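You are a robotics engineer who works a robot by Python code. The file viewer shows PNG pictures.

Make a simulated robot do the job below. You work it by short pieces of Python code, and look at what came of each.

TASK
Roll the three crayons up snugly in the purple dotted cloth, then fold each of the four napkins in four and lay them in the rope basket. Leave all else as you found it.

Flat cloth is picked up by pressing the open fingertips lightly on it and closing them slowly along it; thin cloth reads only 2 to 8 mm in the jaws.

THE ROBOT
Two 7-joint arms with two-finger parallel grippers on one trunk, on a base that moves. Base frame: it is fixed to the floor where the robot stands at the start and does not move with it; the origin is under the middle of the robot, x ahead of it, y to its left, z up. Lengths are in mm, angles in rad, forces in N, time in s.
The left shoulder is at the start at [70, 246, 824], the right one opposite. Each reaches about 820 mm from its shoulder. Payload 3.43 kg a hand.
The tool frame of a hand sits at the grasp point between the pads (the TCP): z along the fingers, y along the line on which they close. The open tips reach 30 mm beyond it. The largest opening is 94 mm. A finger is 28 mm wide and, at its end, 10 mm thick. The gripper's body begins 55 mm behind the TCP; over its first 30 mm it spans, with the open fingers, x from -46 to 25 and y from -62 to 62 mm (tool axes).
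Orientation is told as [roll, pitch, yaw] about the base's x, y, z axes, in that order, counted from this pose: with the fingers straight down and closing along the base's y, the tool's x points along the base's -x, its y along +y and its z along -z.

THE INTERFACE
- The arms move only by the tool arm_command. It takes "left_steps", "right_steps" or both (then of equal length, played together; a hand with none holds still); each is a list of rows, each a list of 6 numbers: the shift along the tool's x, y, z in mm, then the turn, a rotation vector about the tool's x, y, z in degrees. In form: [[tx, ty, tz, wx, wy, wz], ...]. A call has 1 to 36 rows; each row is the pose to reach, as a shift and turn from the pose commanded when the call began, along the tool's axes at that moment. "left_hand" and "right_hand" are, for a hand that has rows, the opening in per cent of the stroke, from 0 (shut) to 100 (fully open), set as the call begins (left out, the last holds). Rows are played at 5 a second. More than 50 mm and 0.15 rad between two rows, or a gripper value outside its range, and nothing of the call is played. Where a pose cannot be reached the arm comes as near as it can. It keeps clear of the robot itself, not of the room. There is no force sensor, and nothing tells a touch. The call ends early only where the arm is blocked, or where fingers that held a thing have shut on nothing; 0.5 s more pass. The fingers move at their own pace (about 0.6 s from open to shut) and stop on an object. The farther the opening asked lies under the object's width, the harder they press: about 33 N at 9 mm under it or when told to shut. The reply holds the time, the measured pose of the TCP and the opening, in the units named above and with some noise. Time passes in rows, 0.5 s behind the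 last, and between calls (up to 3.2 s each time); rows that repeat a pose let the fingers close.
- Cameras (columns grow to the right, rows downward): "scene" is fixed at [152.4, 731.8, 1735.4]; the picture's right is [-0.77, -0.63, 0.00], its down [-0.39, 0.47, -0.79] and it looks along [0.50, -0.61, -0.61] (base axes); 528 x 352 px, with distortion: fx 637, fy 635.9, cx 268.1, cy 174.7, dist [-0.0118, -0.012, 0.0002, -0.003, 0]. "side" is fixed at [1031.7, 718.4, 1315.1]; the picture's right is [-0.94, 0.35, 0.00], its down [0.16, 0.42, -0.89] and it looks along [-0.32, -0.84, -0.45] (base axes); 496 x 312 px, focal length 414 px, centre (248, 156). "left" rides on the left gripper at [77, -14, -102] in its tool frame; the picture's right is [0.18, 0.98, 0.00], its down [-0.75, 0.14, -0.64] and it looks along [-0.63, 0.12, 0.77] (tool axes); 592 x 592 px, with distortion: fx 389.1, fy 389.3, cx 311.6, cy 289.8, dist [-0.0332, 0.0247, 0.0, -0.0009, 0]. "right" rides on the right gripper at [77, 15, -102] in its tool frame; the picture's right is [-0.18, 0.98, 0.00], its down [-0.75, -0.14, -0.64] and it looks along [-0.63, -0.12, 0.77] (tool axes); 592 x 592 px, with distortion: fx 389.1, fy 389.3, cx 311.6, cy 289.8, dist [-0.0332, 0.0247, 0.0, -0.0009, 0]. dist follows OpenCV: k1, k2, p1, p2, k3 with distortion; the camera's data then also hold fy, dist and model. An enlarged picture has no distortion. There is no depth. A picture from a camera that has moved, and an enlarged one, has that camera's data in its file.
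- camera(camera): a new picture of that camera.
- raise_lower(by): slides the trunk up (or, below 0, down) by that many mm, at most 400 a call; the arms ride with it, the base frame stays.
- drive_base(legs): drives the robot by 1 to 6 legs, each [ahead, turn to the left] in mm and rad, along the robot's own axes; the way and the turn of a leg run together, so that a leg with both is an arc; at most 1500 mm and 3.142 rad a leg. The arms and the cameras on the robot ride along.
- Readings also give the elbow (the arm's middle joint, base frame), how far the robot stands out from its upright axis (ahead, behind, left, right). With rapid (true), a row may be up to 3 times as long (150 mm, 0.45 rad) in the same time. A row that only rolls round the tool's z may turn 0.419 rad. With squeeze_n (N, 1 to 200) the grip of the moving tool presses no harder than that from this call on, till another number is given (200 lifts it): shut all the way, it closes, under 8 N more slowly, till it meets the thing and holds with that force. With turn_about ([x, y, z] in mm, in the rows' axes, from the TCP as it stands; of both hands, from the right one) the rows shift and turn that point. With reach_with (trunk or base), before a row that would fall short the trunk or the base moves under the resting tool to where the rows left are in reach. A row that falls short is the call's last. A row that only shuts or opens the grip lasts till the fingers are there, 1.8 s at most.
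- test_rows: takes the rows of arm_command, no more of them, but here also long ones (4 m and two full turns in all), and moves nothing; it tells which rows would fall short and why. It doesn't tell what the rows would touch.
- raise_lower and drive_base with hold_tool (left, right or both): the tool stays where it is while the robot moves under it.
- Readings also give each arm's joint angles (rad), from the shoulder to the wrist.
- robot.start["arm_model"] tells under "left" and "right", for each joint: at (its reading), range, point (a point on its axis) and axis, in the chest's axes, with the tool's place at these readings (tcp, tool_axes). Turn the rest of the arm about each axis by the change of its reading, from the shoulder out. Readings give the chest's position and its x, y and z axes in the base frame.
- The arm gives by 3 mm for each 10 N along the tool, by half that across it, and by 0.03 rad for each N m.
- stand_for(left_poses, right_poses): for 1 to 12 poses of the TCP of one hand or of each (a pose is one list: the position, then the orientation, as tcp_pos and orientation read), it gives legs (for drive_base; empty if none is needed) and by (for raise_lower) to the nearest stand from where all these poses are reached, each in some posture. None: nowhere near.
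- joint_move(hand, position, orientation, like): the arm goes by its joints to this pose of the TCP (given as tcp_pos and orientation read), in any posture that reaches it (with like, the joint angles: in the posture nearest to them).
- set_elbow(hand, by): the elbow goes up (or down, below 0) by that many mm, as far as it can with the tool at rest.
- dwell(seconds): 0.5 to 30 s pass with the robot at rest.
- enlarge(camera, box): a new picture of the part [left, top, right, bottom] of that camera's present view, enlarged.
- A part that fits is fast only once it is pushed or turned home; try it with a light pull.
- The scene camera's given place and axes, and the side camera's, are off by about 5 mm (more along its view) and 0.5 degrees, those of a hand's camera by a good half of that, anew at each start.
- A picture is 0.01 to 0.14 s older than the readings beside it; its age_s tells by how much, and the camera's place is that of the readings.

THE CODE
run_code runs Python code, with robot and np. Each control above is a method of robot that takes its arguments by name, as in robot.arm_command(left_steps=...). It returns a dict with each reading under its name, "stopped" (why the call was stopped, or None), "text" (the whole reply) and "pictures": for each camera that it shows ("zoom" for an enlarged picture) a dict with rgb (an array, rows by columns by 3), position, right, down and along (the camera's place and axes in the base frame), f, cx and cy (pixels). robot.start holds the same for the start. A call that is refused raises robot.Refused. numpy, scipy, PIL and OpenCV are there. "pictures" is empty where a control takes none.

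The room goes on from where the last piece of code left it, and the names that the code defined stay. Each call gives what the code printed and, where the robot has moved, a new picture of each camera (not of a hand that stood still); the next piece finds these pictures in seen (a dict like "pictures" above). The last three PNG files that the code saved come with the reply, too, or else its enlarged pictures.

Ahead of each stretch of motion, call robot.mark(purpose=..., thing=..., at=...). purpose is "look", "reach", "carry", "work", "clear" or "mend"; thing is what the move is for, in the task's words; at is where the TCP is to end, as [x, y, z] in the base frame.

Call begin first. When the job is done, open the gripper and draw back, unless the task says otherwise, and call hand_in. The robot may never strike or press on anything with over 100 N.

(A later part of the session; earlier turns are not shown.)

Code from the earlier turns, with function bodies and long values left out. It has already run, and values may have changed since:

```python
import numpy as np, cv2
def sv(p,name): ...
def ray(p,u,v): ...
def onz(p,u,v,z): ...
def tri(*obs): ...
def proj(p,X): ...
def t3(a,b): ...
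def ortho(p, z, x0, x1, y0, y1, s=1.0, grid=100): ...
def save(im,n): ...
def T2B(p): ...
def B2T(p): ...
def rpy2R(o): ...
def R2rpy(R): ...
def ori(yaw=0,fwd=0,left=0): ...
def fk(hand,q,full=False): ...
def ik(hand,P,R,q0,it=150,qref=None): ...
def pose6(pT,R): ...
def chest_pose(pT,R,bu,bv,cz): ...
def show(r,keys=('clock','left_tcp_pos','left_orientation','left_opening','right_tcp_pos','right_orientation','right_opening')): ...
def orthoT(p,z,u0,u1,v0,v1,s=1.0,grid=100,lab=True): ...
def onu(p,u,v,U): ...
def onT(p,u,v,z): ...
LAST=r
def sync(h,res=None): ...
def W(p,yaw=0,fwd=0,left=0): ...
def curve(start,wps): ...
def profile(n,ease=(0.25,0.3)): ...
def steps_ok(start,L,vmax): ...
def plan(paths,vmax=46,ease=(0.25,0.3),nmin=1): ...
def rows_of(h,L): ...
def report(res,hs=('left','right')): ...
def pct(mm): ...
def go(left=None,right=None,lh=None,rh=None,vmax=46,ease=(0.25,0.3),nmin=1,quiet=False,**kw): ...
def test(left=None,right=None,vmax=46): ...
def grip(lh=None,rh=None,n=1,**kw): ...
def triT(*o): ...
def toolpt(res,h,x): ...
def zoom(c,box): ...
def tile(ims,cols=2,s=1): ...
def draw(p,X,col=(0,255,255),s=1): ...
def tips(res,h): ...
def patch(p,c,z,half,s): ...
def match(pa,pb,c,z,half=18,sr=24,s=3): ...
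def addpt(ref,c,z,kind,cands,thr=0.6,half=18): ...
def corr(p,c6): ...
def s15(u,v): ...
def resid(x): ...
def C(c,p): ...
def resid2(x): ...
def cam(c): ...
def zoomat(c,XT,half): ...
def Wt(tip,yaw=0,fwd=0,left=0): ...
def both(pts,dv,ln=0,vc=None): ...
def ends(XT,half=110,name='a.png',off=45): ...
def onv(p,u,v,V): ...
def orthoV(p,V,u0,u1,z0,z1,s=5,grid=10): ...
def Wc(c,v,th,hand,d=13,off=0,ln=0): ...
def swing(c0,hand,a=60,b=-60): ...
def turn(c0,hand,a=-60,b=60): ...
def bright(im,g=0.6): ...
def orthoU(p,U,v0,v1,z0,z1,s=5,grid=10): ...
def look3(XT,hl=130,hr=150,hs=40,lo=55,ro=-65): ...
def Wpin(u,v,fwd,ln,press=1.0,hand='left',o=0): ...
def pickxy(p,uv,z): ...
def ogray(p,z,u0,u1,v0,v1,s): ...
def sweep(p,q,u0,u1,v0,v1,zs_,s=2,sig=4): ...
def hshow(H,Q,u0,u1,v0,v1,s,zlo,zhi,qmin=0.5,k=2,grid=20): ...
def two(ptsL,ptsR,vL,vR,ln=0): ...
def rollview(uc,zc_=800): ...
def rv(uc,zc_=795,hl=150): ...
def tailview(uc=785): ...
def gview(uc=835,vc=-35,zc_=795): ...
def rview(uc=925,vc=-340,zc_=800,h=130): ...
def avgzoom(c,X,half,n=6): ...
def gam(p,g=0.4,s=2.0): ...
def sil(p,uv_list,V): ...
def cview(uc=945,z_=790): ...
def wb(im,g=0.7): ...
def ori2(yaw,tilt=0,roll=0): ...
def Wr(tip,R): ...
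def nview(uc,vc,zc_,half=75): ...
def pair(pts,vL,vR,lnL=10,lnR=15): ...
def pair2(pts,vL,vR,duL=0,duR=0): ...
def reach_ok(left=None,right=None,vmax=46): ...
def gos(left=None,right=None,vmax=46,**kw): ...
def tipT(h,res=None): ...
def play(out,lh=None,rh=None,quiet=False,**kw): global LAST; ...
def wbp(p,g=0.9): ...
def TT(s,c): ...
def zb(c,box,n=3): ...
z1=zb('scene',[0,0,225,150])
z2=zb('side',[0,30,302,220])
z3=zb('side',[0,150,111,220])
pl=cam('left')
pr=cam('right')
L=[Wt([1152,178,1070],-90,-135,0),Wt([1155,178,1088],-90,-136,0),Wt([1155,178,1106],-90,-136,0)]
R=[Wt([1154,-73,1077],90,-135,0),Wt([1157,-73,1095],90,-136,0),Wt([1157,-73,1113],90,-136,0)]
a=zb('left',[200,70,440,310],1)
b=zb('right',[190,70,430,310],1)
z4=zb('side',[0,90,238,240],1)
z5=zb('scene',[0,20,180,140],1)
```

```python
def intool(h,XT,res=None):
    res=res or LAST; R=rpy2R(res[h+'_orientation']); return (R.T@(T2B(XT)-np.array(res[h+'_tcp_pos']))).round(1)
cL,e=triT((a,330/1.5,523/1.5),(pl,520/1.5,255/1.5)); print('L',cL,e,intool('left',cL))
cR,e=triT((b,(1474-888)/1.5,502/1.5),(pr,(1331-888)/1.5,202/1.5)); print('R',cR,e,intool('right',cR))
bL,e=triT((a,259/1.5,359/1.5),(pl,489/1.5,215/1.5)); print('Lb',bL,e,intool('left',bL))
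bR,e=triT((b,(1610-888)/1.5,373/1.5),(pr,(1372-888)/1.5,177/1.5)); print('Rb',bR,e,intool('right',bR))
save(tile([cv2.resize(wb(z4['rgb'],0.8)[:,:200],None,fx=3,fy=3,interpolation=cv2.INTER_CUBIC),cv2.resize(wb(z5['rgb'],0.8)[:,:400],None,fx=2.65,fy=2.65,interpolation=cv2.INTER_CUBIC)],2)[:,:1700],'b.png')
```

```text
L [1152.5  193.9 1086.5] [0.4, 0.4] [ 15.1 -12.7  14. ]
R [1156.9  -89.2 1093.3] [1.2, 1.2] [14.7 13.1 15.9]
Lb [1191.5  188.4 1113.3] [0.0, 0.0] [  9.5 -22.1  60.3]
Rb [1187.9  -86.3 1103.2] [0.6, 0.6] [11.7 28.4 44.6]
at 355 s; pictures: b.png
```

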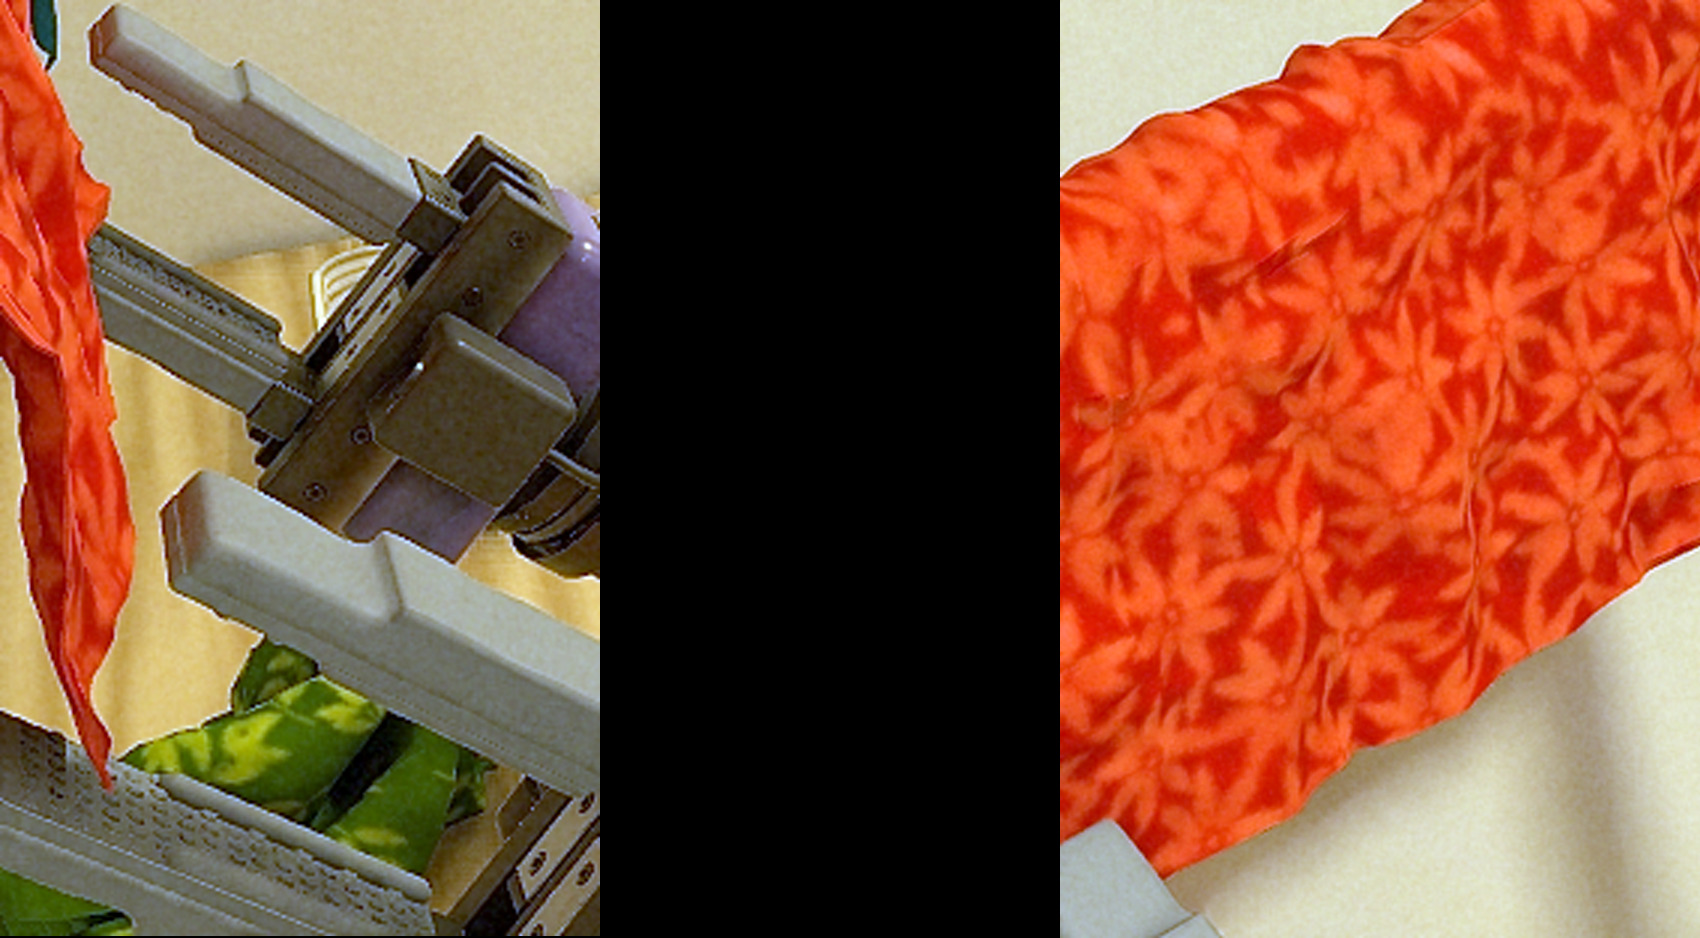

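```python
r=grip(lh=0,rh=0,squeeze_n=20)
print([k for k in r if 'open' in k])
pts=[(1112,1102,-124,0,0),(1035,1112,-95,0,0),(955,1126,-58,-6,4),(900,1122,-28,-28,8),(872,1112,-17,-50,10)]
L=[Wt([u,179.5+dv,z-3*(i<2)],-90,f,ln) for i,(u,z,f,dv,ln) in enumerate(pts)]
R=[Wt([u,-76+dv,z+3*(i<2)],90,f,-ln*1.5) for i,(u,z,f,dv,ln) in enumerate(pts)]
test(L,R,42)
a=zb('left',[200,70,440,310],1); b=zb('right',[190,70,430,310],1)
save(tile([cv2.resize(p['rgb'],None,fx=1.2,fy=1.2,interpolation=cv2.INTER_CUBIC) for p in (a,b)],2),'a.png')
```

```text
left T [1133.7  179.7 1085.1] err [-0.4  1.7  0.7] rot [ 0.3 -0.1  0.2] open 1.9 q [ 2.    0.04  0.08  1.31 -2.5  -2.07  2.2 ] elb [ 765.  199. 1185.]
right T [1136.6  -74.4 1090.8] err [ 0.4 -1.4 -0.6] rot [ 0.   0.2 -0.2] open 1.9 q [ 1.82 -0.21  0.45  0.97 -2.61 -1.88  1.68] elb [ 767. -229. 1135.]
t 357.4 chest z 1091.2
['left_opening', 'right_opening']
20 rows: left hand would fall short: row 9 (row 9: joint 1, 5 at its end (1 is at the shoulder); short by 16.0 mm and 0.105 rad; another posture of the arm reaches the last pose; with reach_with the robot looks for a place from which the rows are in reach)
at 357 s; pictures: scene, right, left, side, a.png
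```

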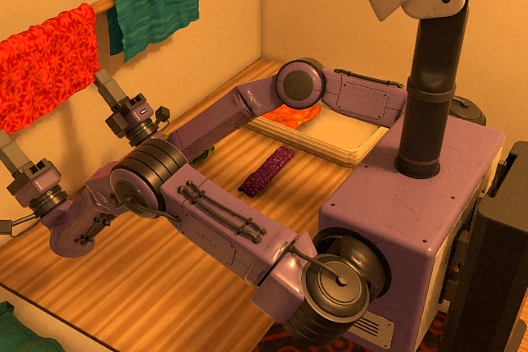

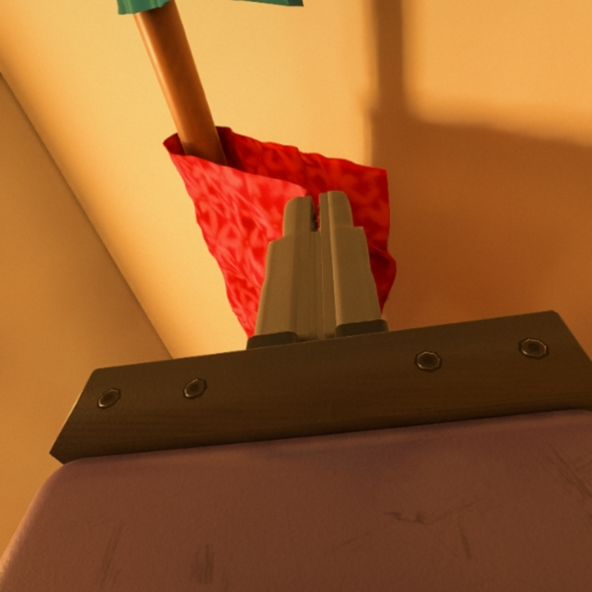

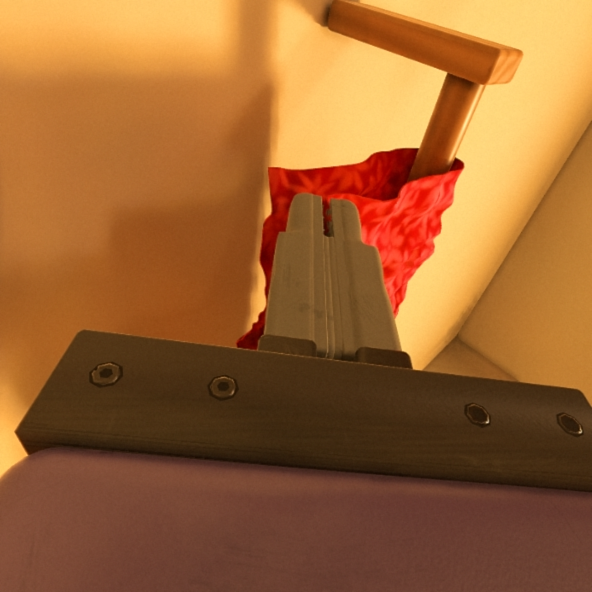

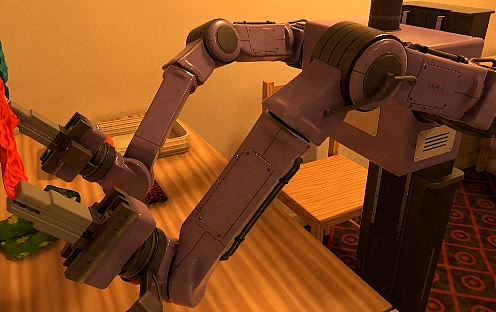

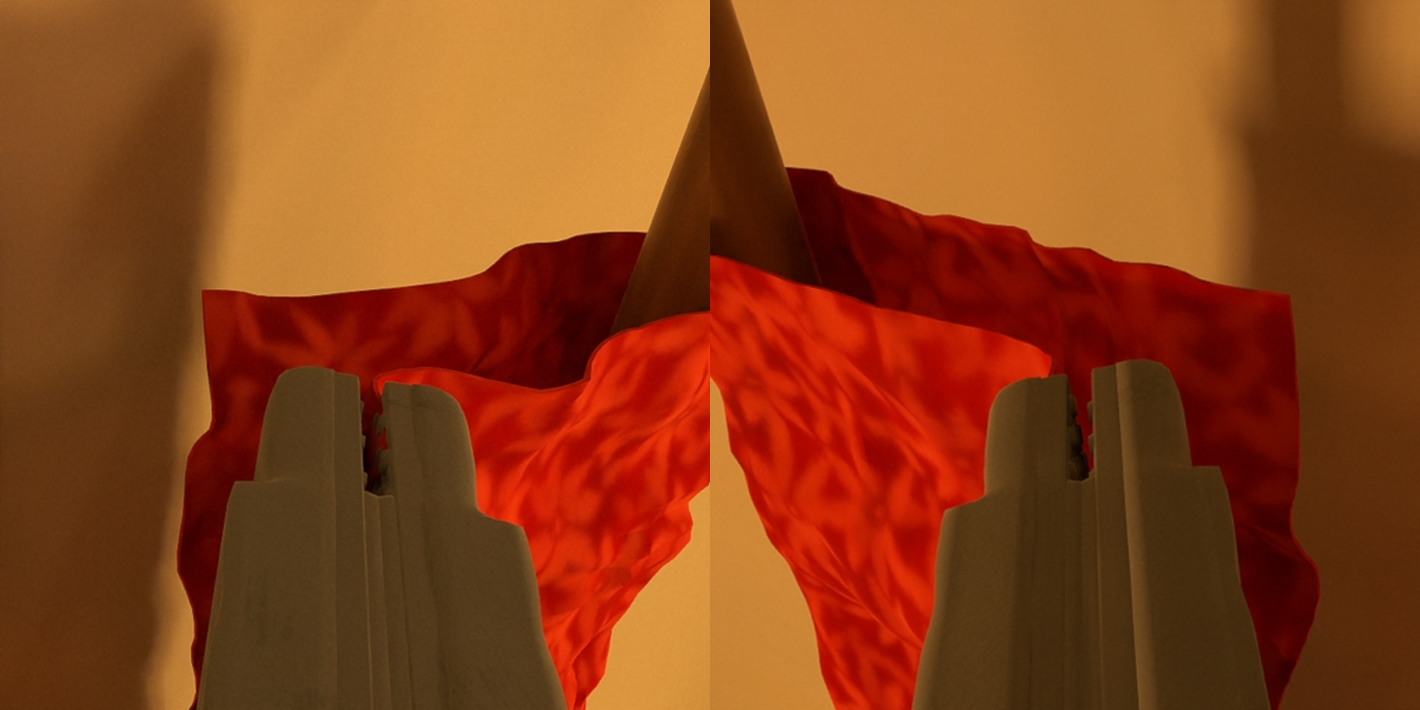

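```python
def mk(pts,vL=179.5,vR=-76):
    L=[Wt([u,vL+dv,z-3*(i<2)],-90,f,ln) for i,(u,z,f,dv,ln) in enumerate(pts)]
    R=[Wt([u,vR+dv,z+3*(i<2)],90,f,-ln*1.5) for i,(u,z,f,dv,ln) in enumerate(pts)]
    return L,R
opts={
 'A':[(1125,1070,-124,0,0),(1060,1050,-95,0,0),(985,1055,-58,-6,4),(920,1085,-28,-28,8),(872,1112,-17,-50,10)],
 'B':[(1112,1095,-124,0,5),(1035,1095,-95,0,12),(955,1110,-58,-6,15),(900,1115,-28,-28,12),(872,1112,-17,-50,10)],
 'C':[(1125,1085,-118,0,5),(1075,1075,-80,0,10),(1010,1085,-45,-6,12),(930,1105,-22,-28,12),(872,1112,-17,-50,10)],
 'D':[(1112,1080,-124,-10,6),(1035,1075,-95,-25,14),(955,1090,-58,-40,16),(900,1108,-28,-48,12),(872,1112,-17,-50,10)],
}
for k,p_ in opts.items():
    print(k,end=' '); test(*mk(p_),42)
```

```text
A 20 rows: every row is in reach
B 20 rows: left hand would fall short: row 8, 9, 10, 11, 12, 13, 14, 15, 16, 17, 18, 19, 20 (row 8: the arm would meet the robot's body; short by 22.0 mm and 0.157 rad; another posture of the arm reaches the last pose; with reach_with the robot looks for a place from which the rows are in reach)
C 21 rows: left hand would fall short: row 8, 9, 10, 11, 12, 13, 14, 15, 16, 17, 18, 19, 20, 21 (row 8: the arm would meet the robot's body; short by 8.0 mm and 0.105 rad; another posture of the arm reaches the last pose; with reach_with the robot looks for a place from which the rows are in reach)
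right hand would fall short: row 15, 16, 17, 18, 19, 20, 21 (row 15: joint 1, 5 at its end (1 is at the shoulder); short by 13.0 mm and 0.07 rad; another posture of the arm reaches the last pose; with reach_with the robot looks for a place from which the rows are in reach)
D 21 rows: left hand would fall short: row 8, 9, 10, 11, 12, 13, 14, 15, 16, 17, 18, 19, 20, 21 (row 8: joint 5 at its end (1 is at the shoulder); short by 9.0 mm and 0.07 rad; another posture of the arm reaches the last pose; with reach_with the robot looks for a place from which the rows are in reach)
at 357 s; pictures: scene, side
```

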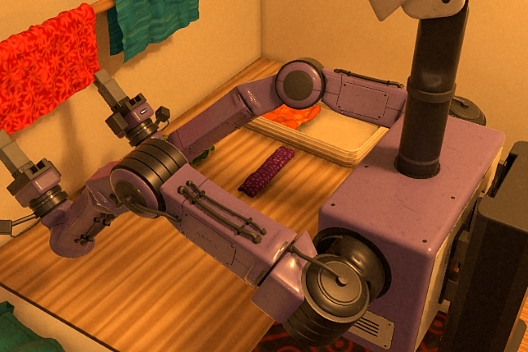

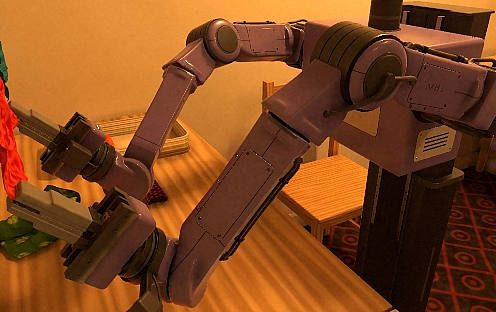

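```python
A2=[(1125,1070,-124,0,0),(1058,1052,-95,0,0),(980,1066,-58,-6,4),(918,1098,-28,-28,8),(872,1112,-17,-50,10)]
L,R=mk(A2)
if not reach_ok(L,R,42): L,R=mk(opts['A'])
robot.mark(purpose='carry',thing='red napkin',at=list(map(float,R[-1][0])))
r=gos(L,R,vmax=42)
zs=cam('side'); zc=cam('scene'); pl=cam('left'); pr=cam('right')
save(tile([cv2.resize(wb(zs['rgb'],0.8),None,fx=1.85,fy=1.85,interpolation=cv2.INTER_CUBIC),cv2.resize(wb(zc['rgb'],0.8),None,fx=1.75,fy=1.75,interpolation=cv2.INTER_CUBIC)],2),'a.png')
```

```text
20 rows: every row is in reach
20 rows: every row is in reach
left T [ 862.8  134.5 1141.2] err [-0.6 -0.2  0.9] rot [-0.1 -0.2  0.3] open 1.9 q [ 2.72  0.94  0.97  1.99 -0.49 -1.64 -0.2 ] elb [ 583.  410. 1259.]
right T [ 863.8 -134.7 1139.7] err [ 0.3 -0.9 -0. ] rot [ 0.2 -0.1  0. ] open 1.9 q [ 2.65  0.66  1.05  1.92 -0.47 -1.38 -0.18] elb [ 617. -459. 1300.]
t 362.1 chest z 1091.7
at 363 s; pictures: scene, right, left, side, a.png
```

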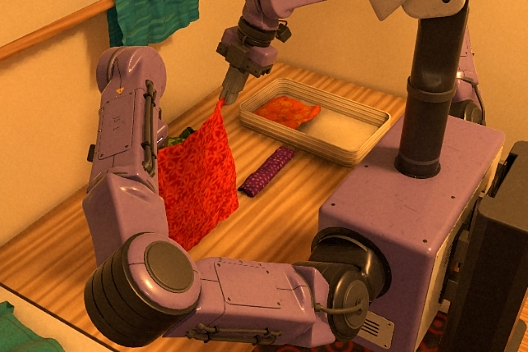

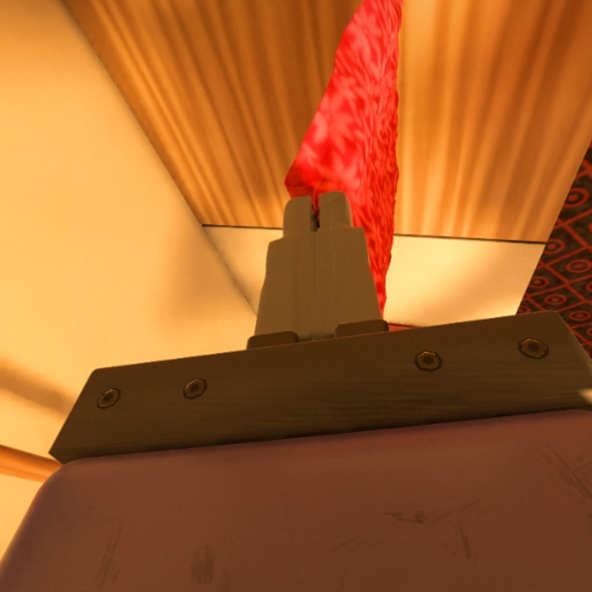

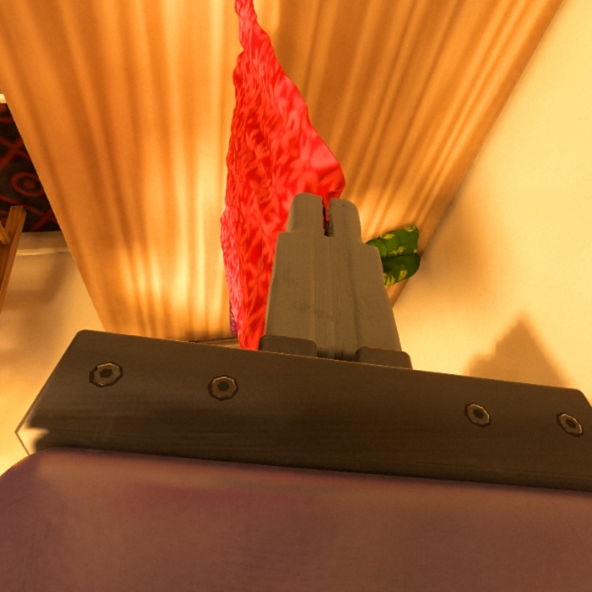

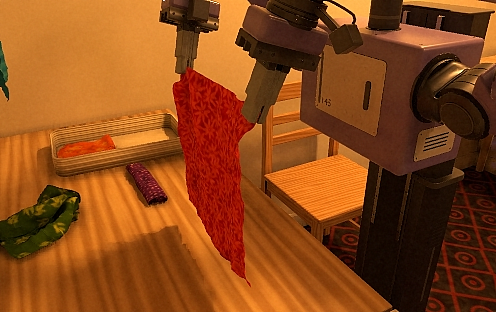

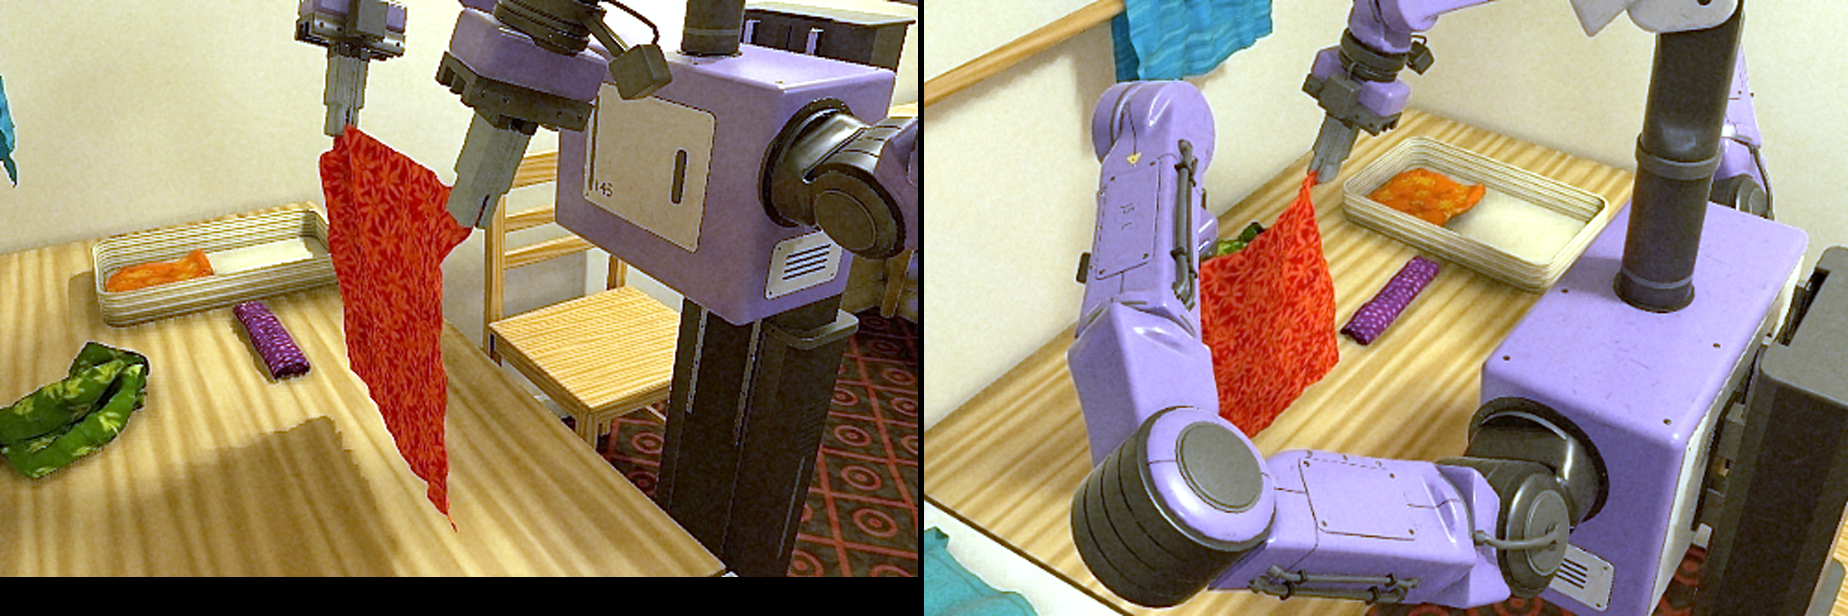

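```python
print('BR',TT((348,365),(1338,367)))
print('BL',onu(zs,456/1.85,532/1.85,875),onv(zs,456/1.85,532/1.85,140))
zs=zb('side',[120,40,406,300][:2]+[120+413,300],2) if False else zs
save(tile([orthoU(zs,876,-190,190,790,1160,2.2,25),orthoU(zc,876,-190,190,790,1160,2.2,25)],2),'a.png')
print(tipT('left'),tipT('right'))
```

```text
BR (array([ 872.3, -148.3,  831.7]), [6.1, 6.1])
BL [875. 116. 806.] [887.8 140.  832.5]
[ 871.6  129.3 1113. ] [ 872.3 -126.8 1112. ]
at 363 s; pictures: a.png
```

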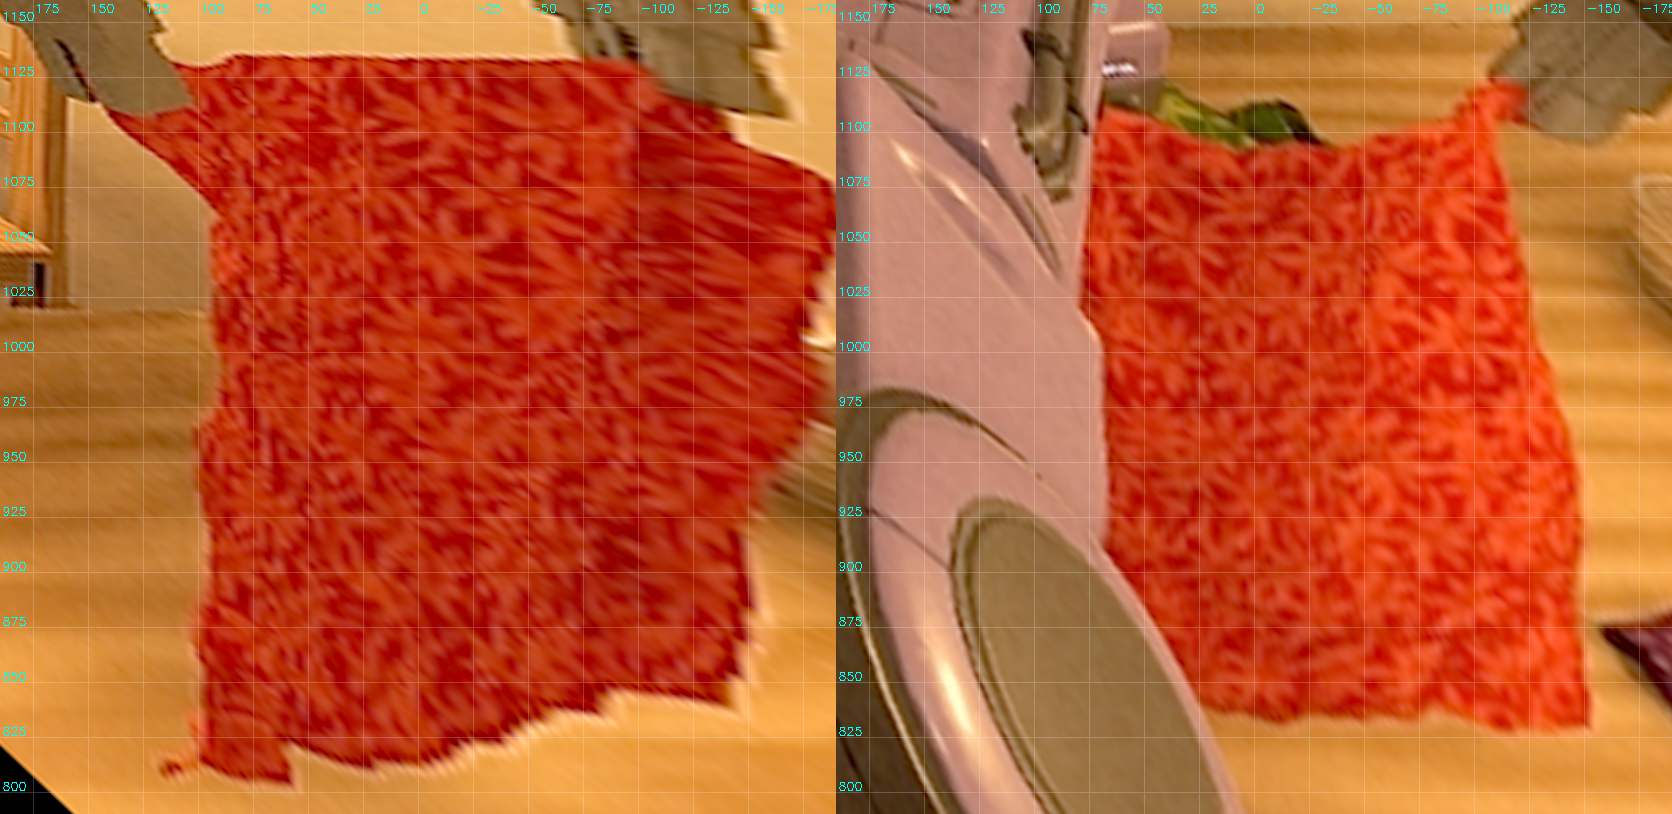

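```python
P=pair([(845,1088,-15),(828,1066,-11),(872,1032,-7),(952,977,-4),(1026,917,-7),(1064,878,-11)],129,-129,8,12)
robot.mark(purpose='work',thing='red napkin',at=list(map(float,P['right'][-1][0])))
r=gos(**P,vmax=30,ease=(0.2,0.25))
def look(uc,vc,u0=790,u1=1090,v0=-190,v1=190,z=782,s=2.3,half=88,hands=False):
    zs=avgzoom('side',[uc,vc,z],half*1.05,2); zc=avgzoom('scene',[uc,vc,z],half,2); pl=cam('left'); pr=cam('right')
    ps=(zs,zc,pl,pr) if hands else (zs,zc)
    save(tile([orthoT(p,z,u0,u1,v0,v1,s,50) for p in ps],2),'b.png')
    save(tile([cv2.resize(wb(zs['rgb'],0.75),None,fx=1.85,fy=1.85,interpolation=cv2.INTER_CUBIC),cv2.resize(wb(zc['rgb'],0.75),None,fx=1.75,fy=1.75,interpolation=cv2.INTER_CUBIC)],2),'a.png')
    return zs,zc,pl,pr
zs,zc,pl,pr=look(940,0,hands=True)
```

```text
19 rows: every row is in reach
left T [1058.8  134.4  907.8] err [0.5 1.2 0.6] rot [ 0.2 -0.1  0.3] open 1.9 q [ 1.95  0.54  0.96  1.3  -0.78 -1.24 -0.65] elb [ 737.  320. 1172.]
right T [1058.6 -136.   906. ] err [ 0.2 -0.8 -0.8] rot [0.3 0.1 0.1] open 1.9 q [ 1.93  0.3   0.95  1.19 -0.67 -1.15 -0.6 ] elb [ 760. -364. 1175.]
t 367.0 chest z 1091.1
at 367 s; pictures: scene, right, left, side, b.png, a.png
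```

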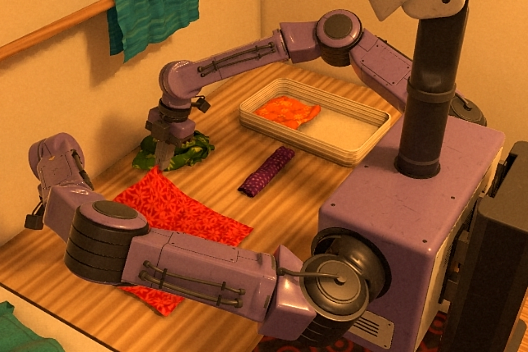

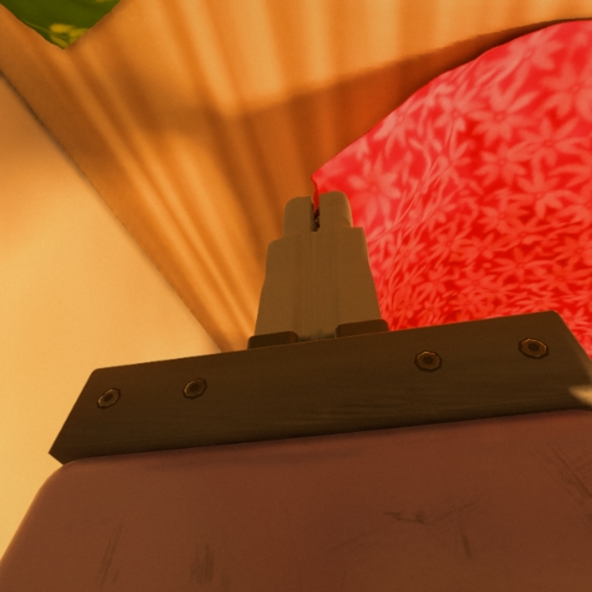

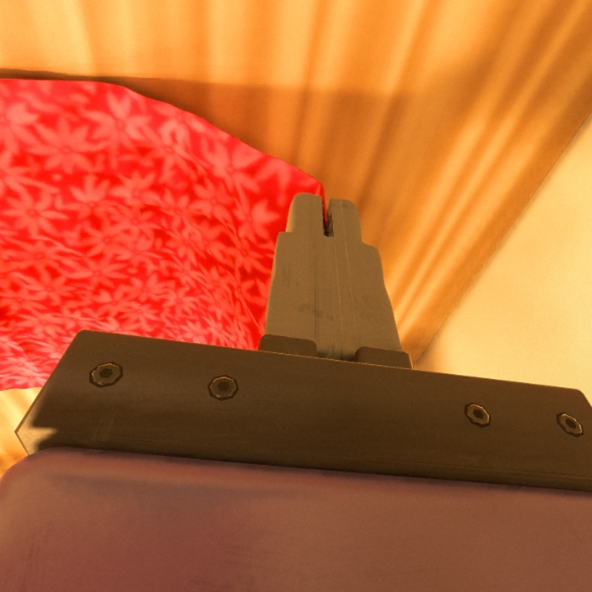

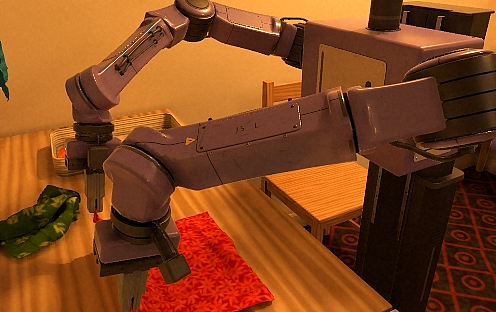

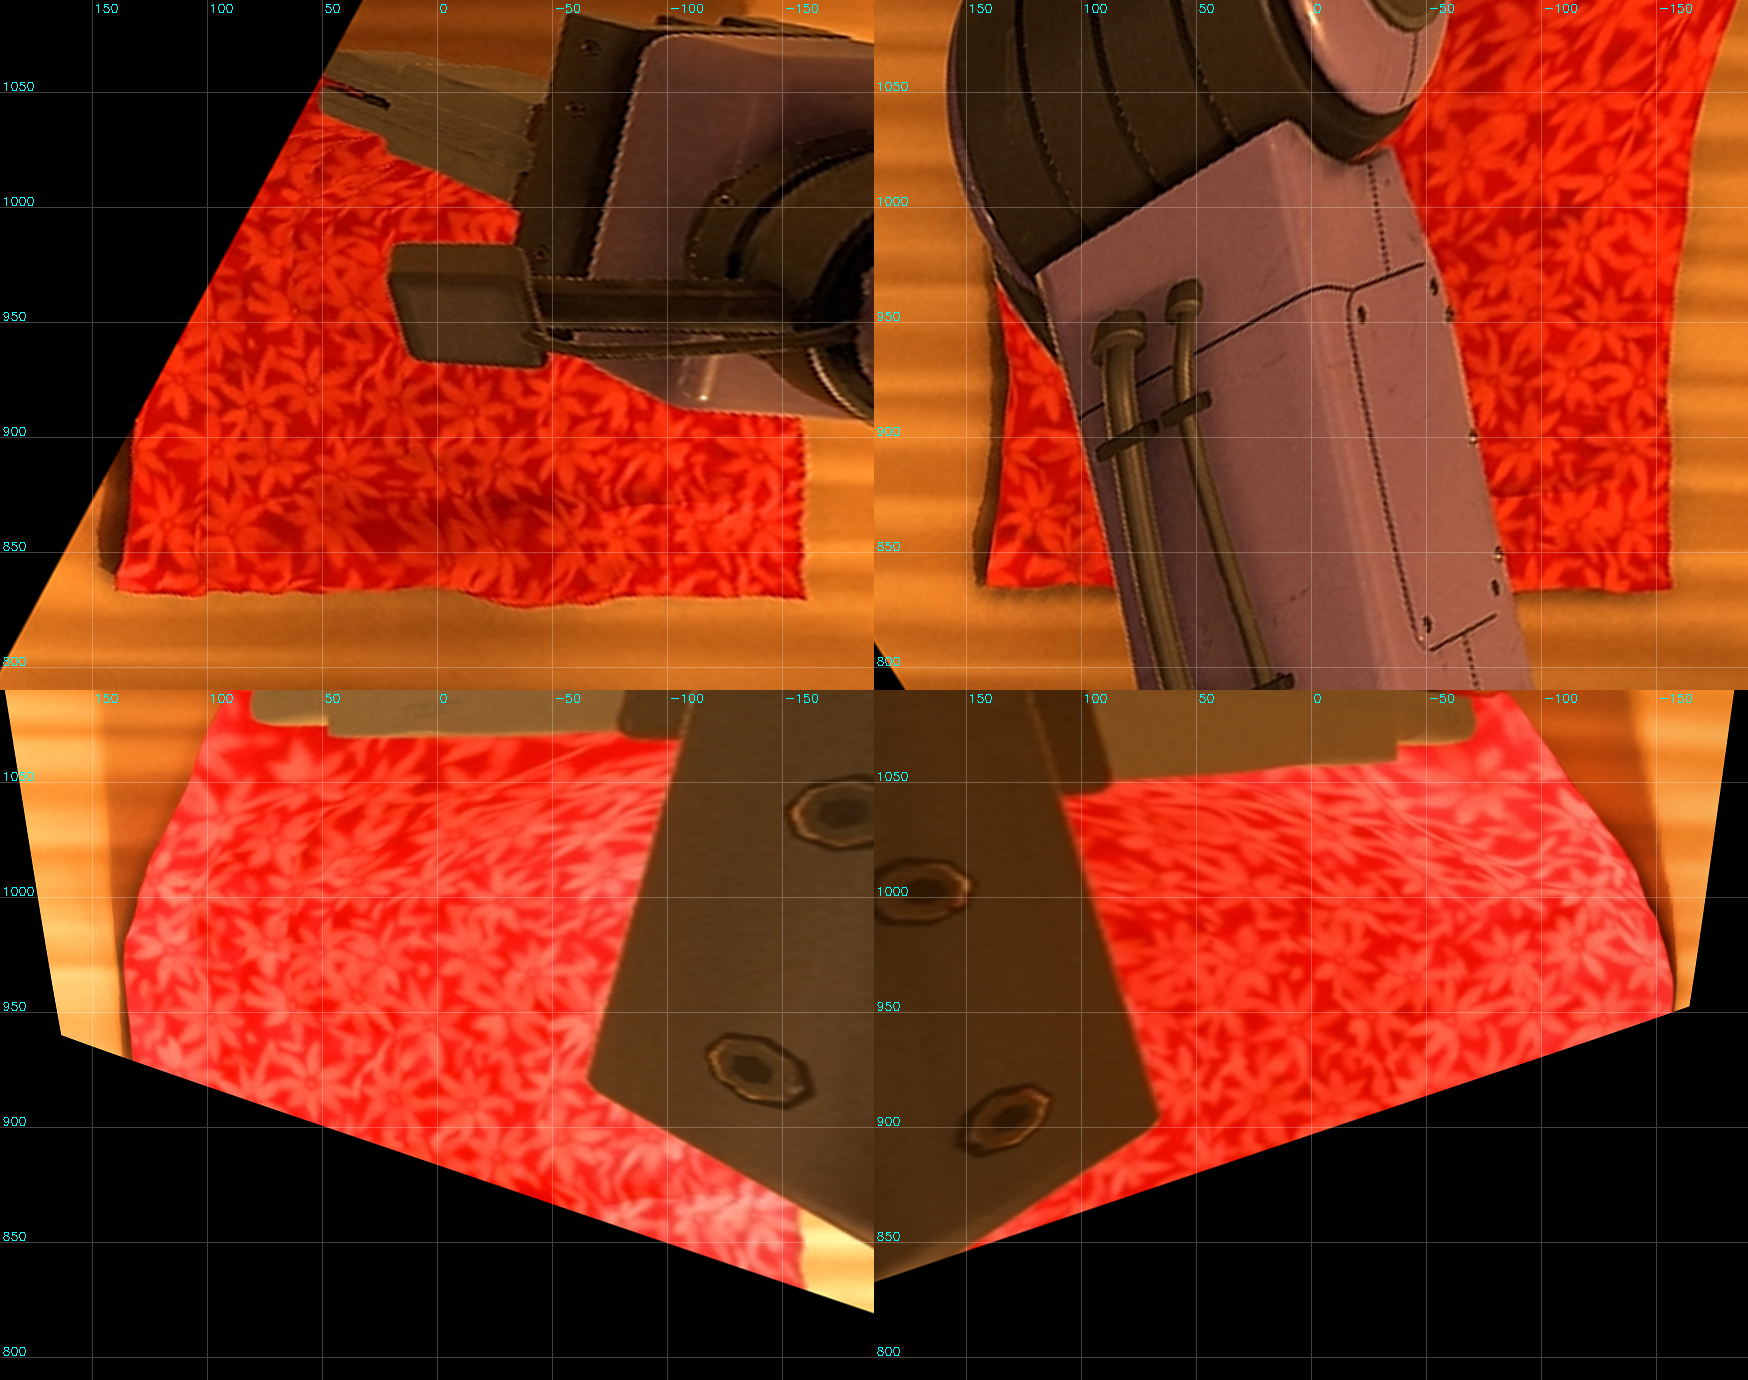

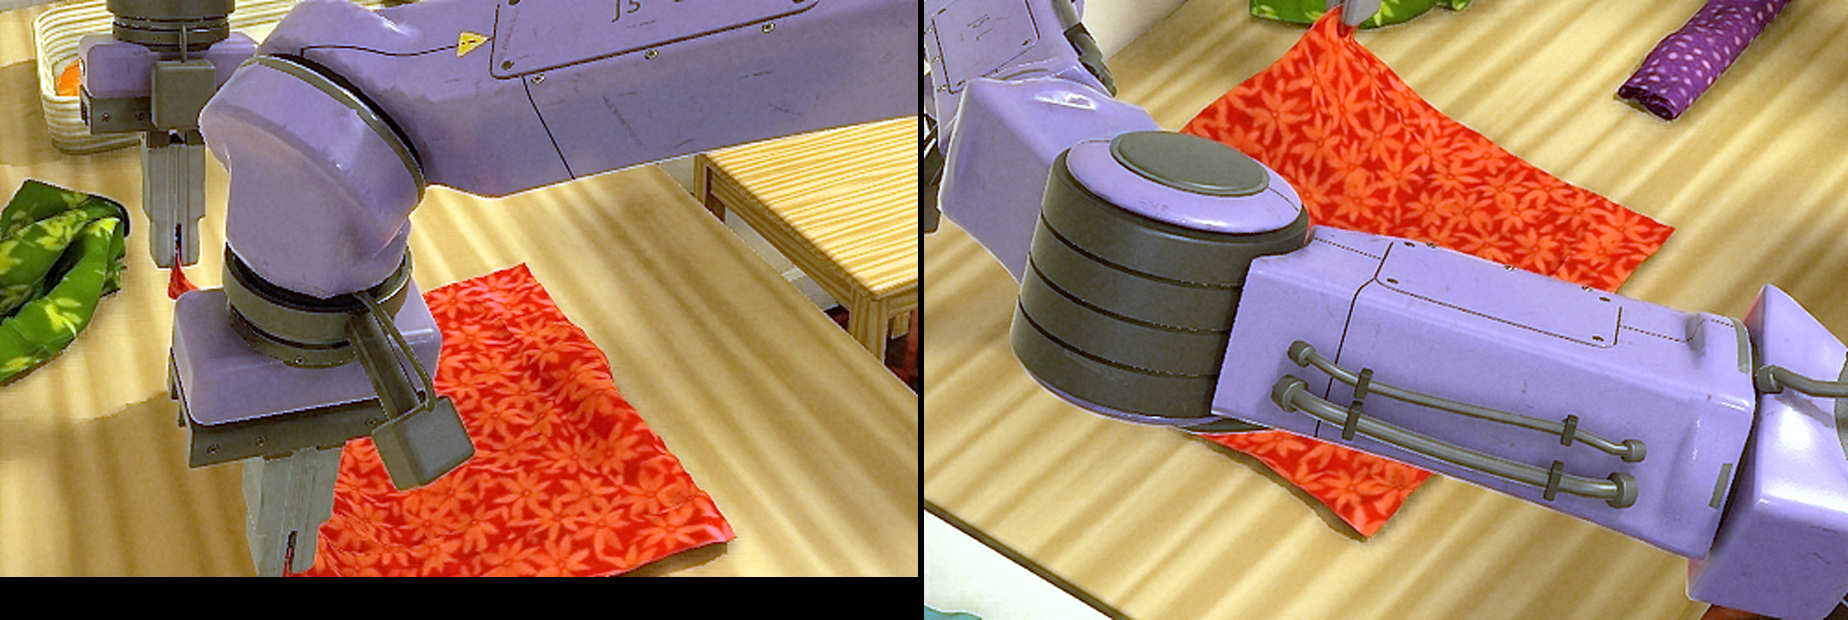

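```python
def foldpath(u0,vL,vR,fL=-30,fR=-38,zend=798,duL=0,duR=0):
    pts=[(u0+188,895,0.2),(u0+128,893,0.5),(u0+68,858,0.85),(u0+33,821,1),(u0+16,zend,1)]
    L=[Wt([u+duL,vL,z],-90,-11+(fL+11)*k,8) for u,z,k in pts]; R=[Wt([u+duR,vR,z],90,-11+(fR+11)*k,-11) for u,z,k in pts]
    return L,R
for fL in (-34,-30,-26):
    L,R=foldpath(832,125,-136,fL)
    if reach_ok(L,R,28): break
print(fL)
robot.mark(purpose='work',thing='red napkin',at=list(map(float,R[-1][0])))
r=gos(L,R,vmax=28,ease=(0.2,0.35))
zs,zc,pl,pr=look(900,0,790,1020,hands=False,half=80)
a=zb('left',[130,0,500,370],1); b=zb('right',[130,0,500,370],1)
save(tile([cv2.resize(p['rgb'],None,fx=1.4,fy=1.4,interpolation=cv2.INTER_CUBIC) for p in (a,b)],2),'c.png')
```

```text
14 rows: every row is in reach
-34
14 rows: every row is in reach
left T [831.3 129.1 823.2] err [-0.1 -0.1  0.6] rot [0.  0.1 0.1] open 1.9 q [ 2.1   1.03  0.59  2.47 -2.25 -1.06  0.47] elb [ 643.  431. 1153.]
right T [ 829.5 -141.8  820.9] err [-0.4 -0.1 -0.3] rot [ 0.2  0.3 -0.1] open 1.9 q [ 2.13  0.43  0.63  2.4  -2.32 -1.06  1.07] elb [ 730. -406. 1215.]
t 370.2 chest z 1091.7
at 370 s; pictures: scene, right, left, side, b.png, a.png, c.png
```

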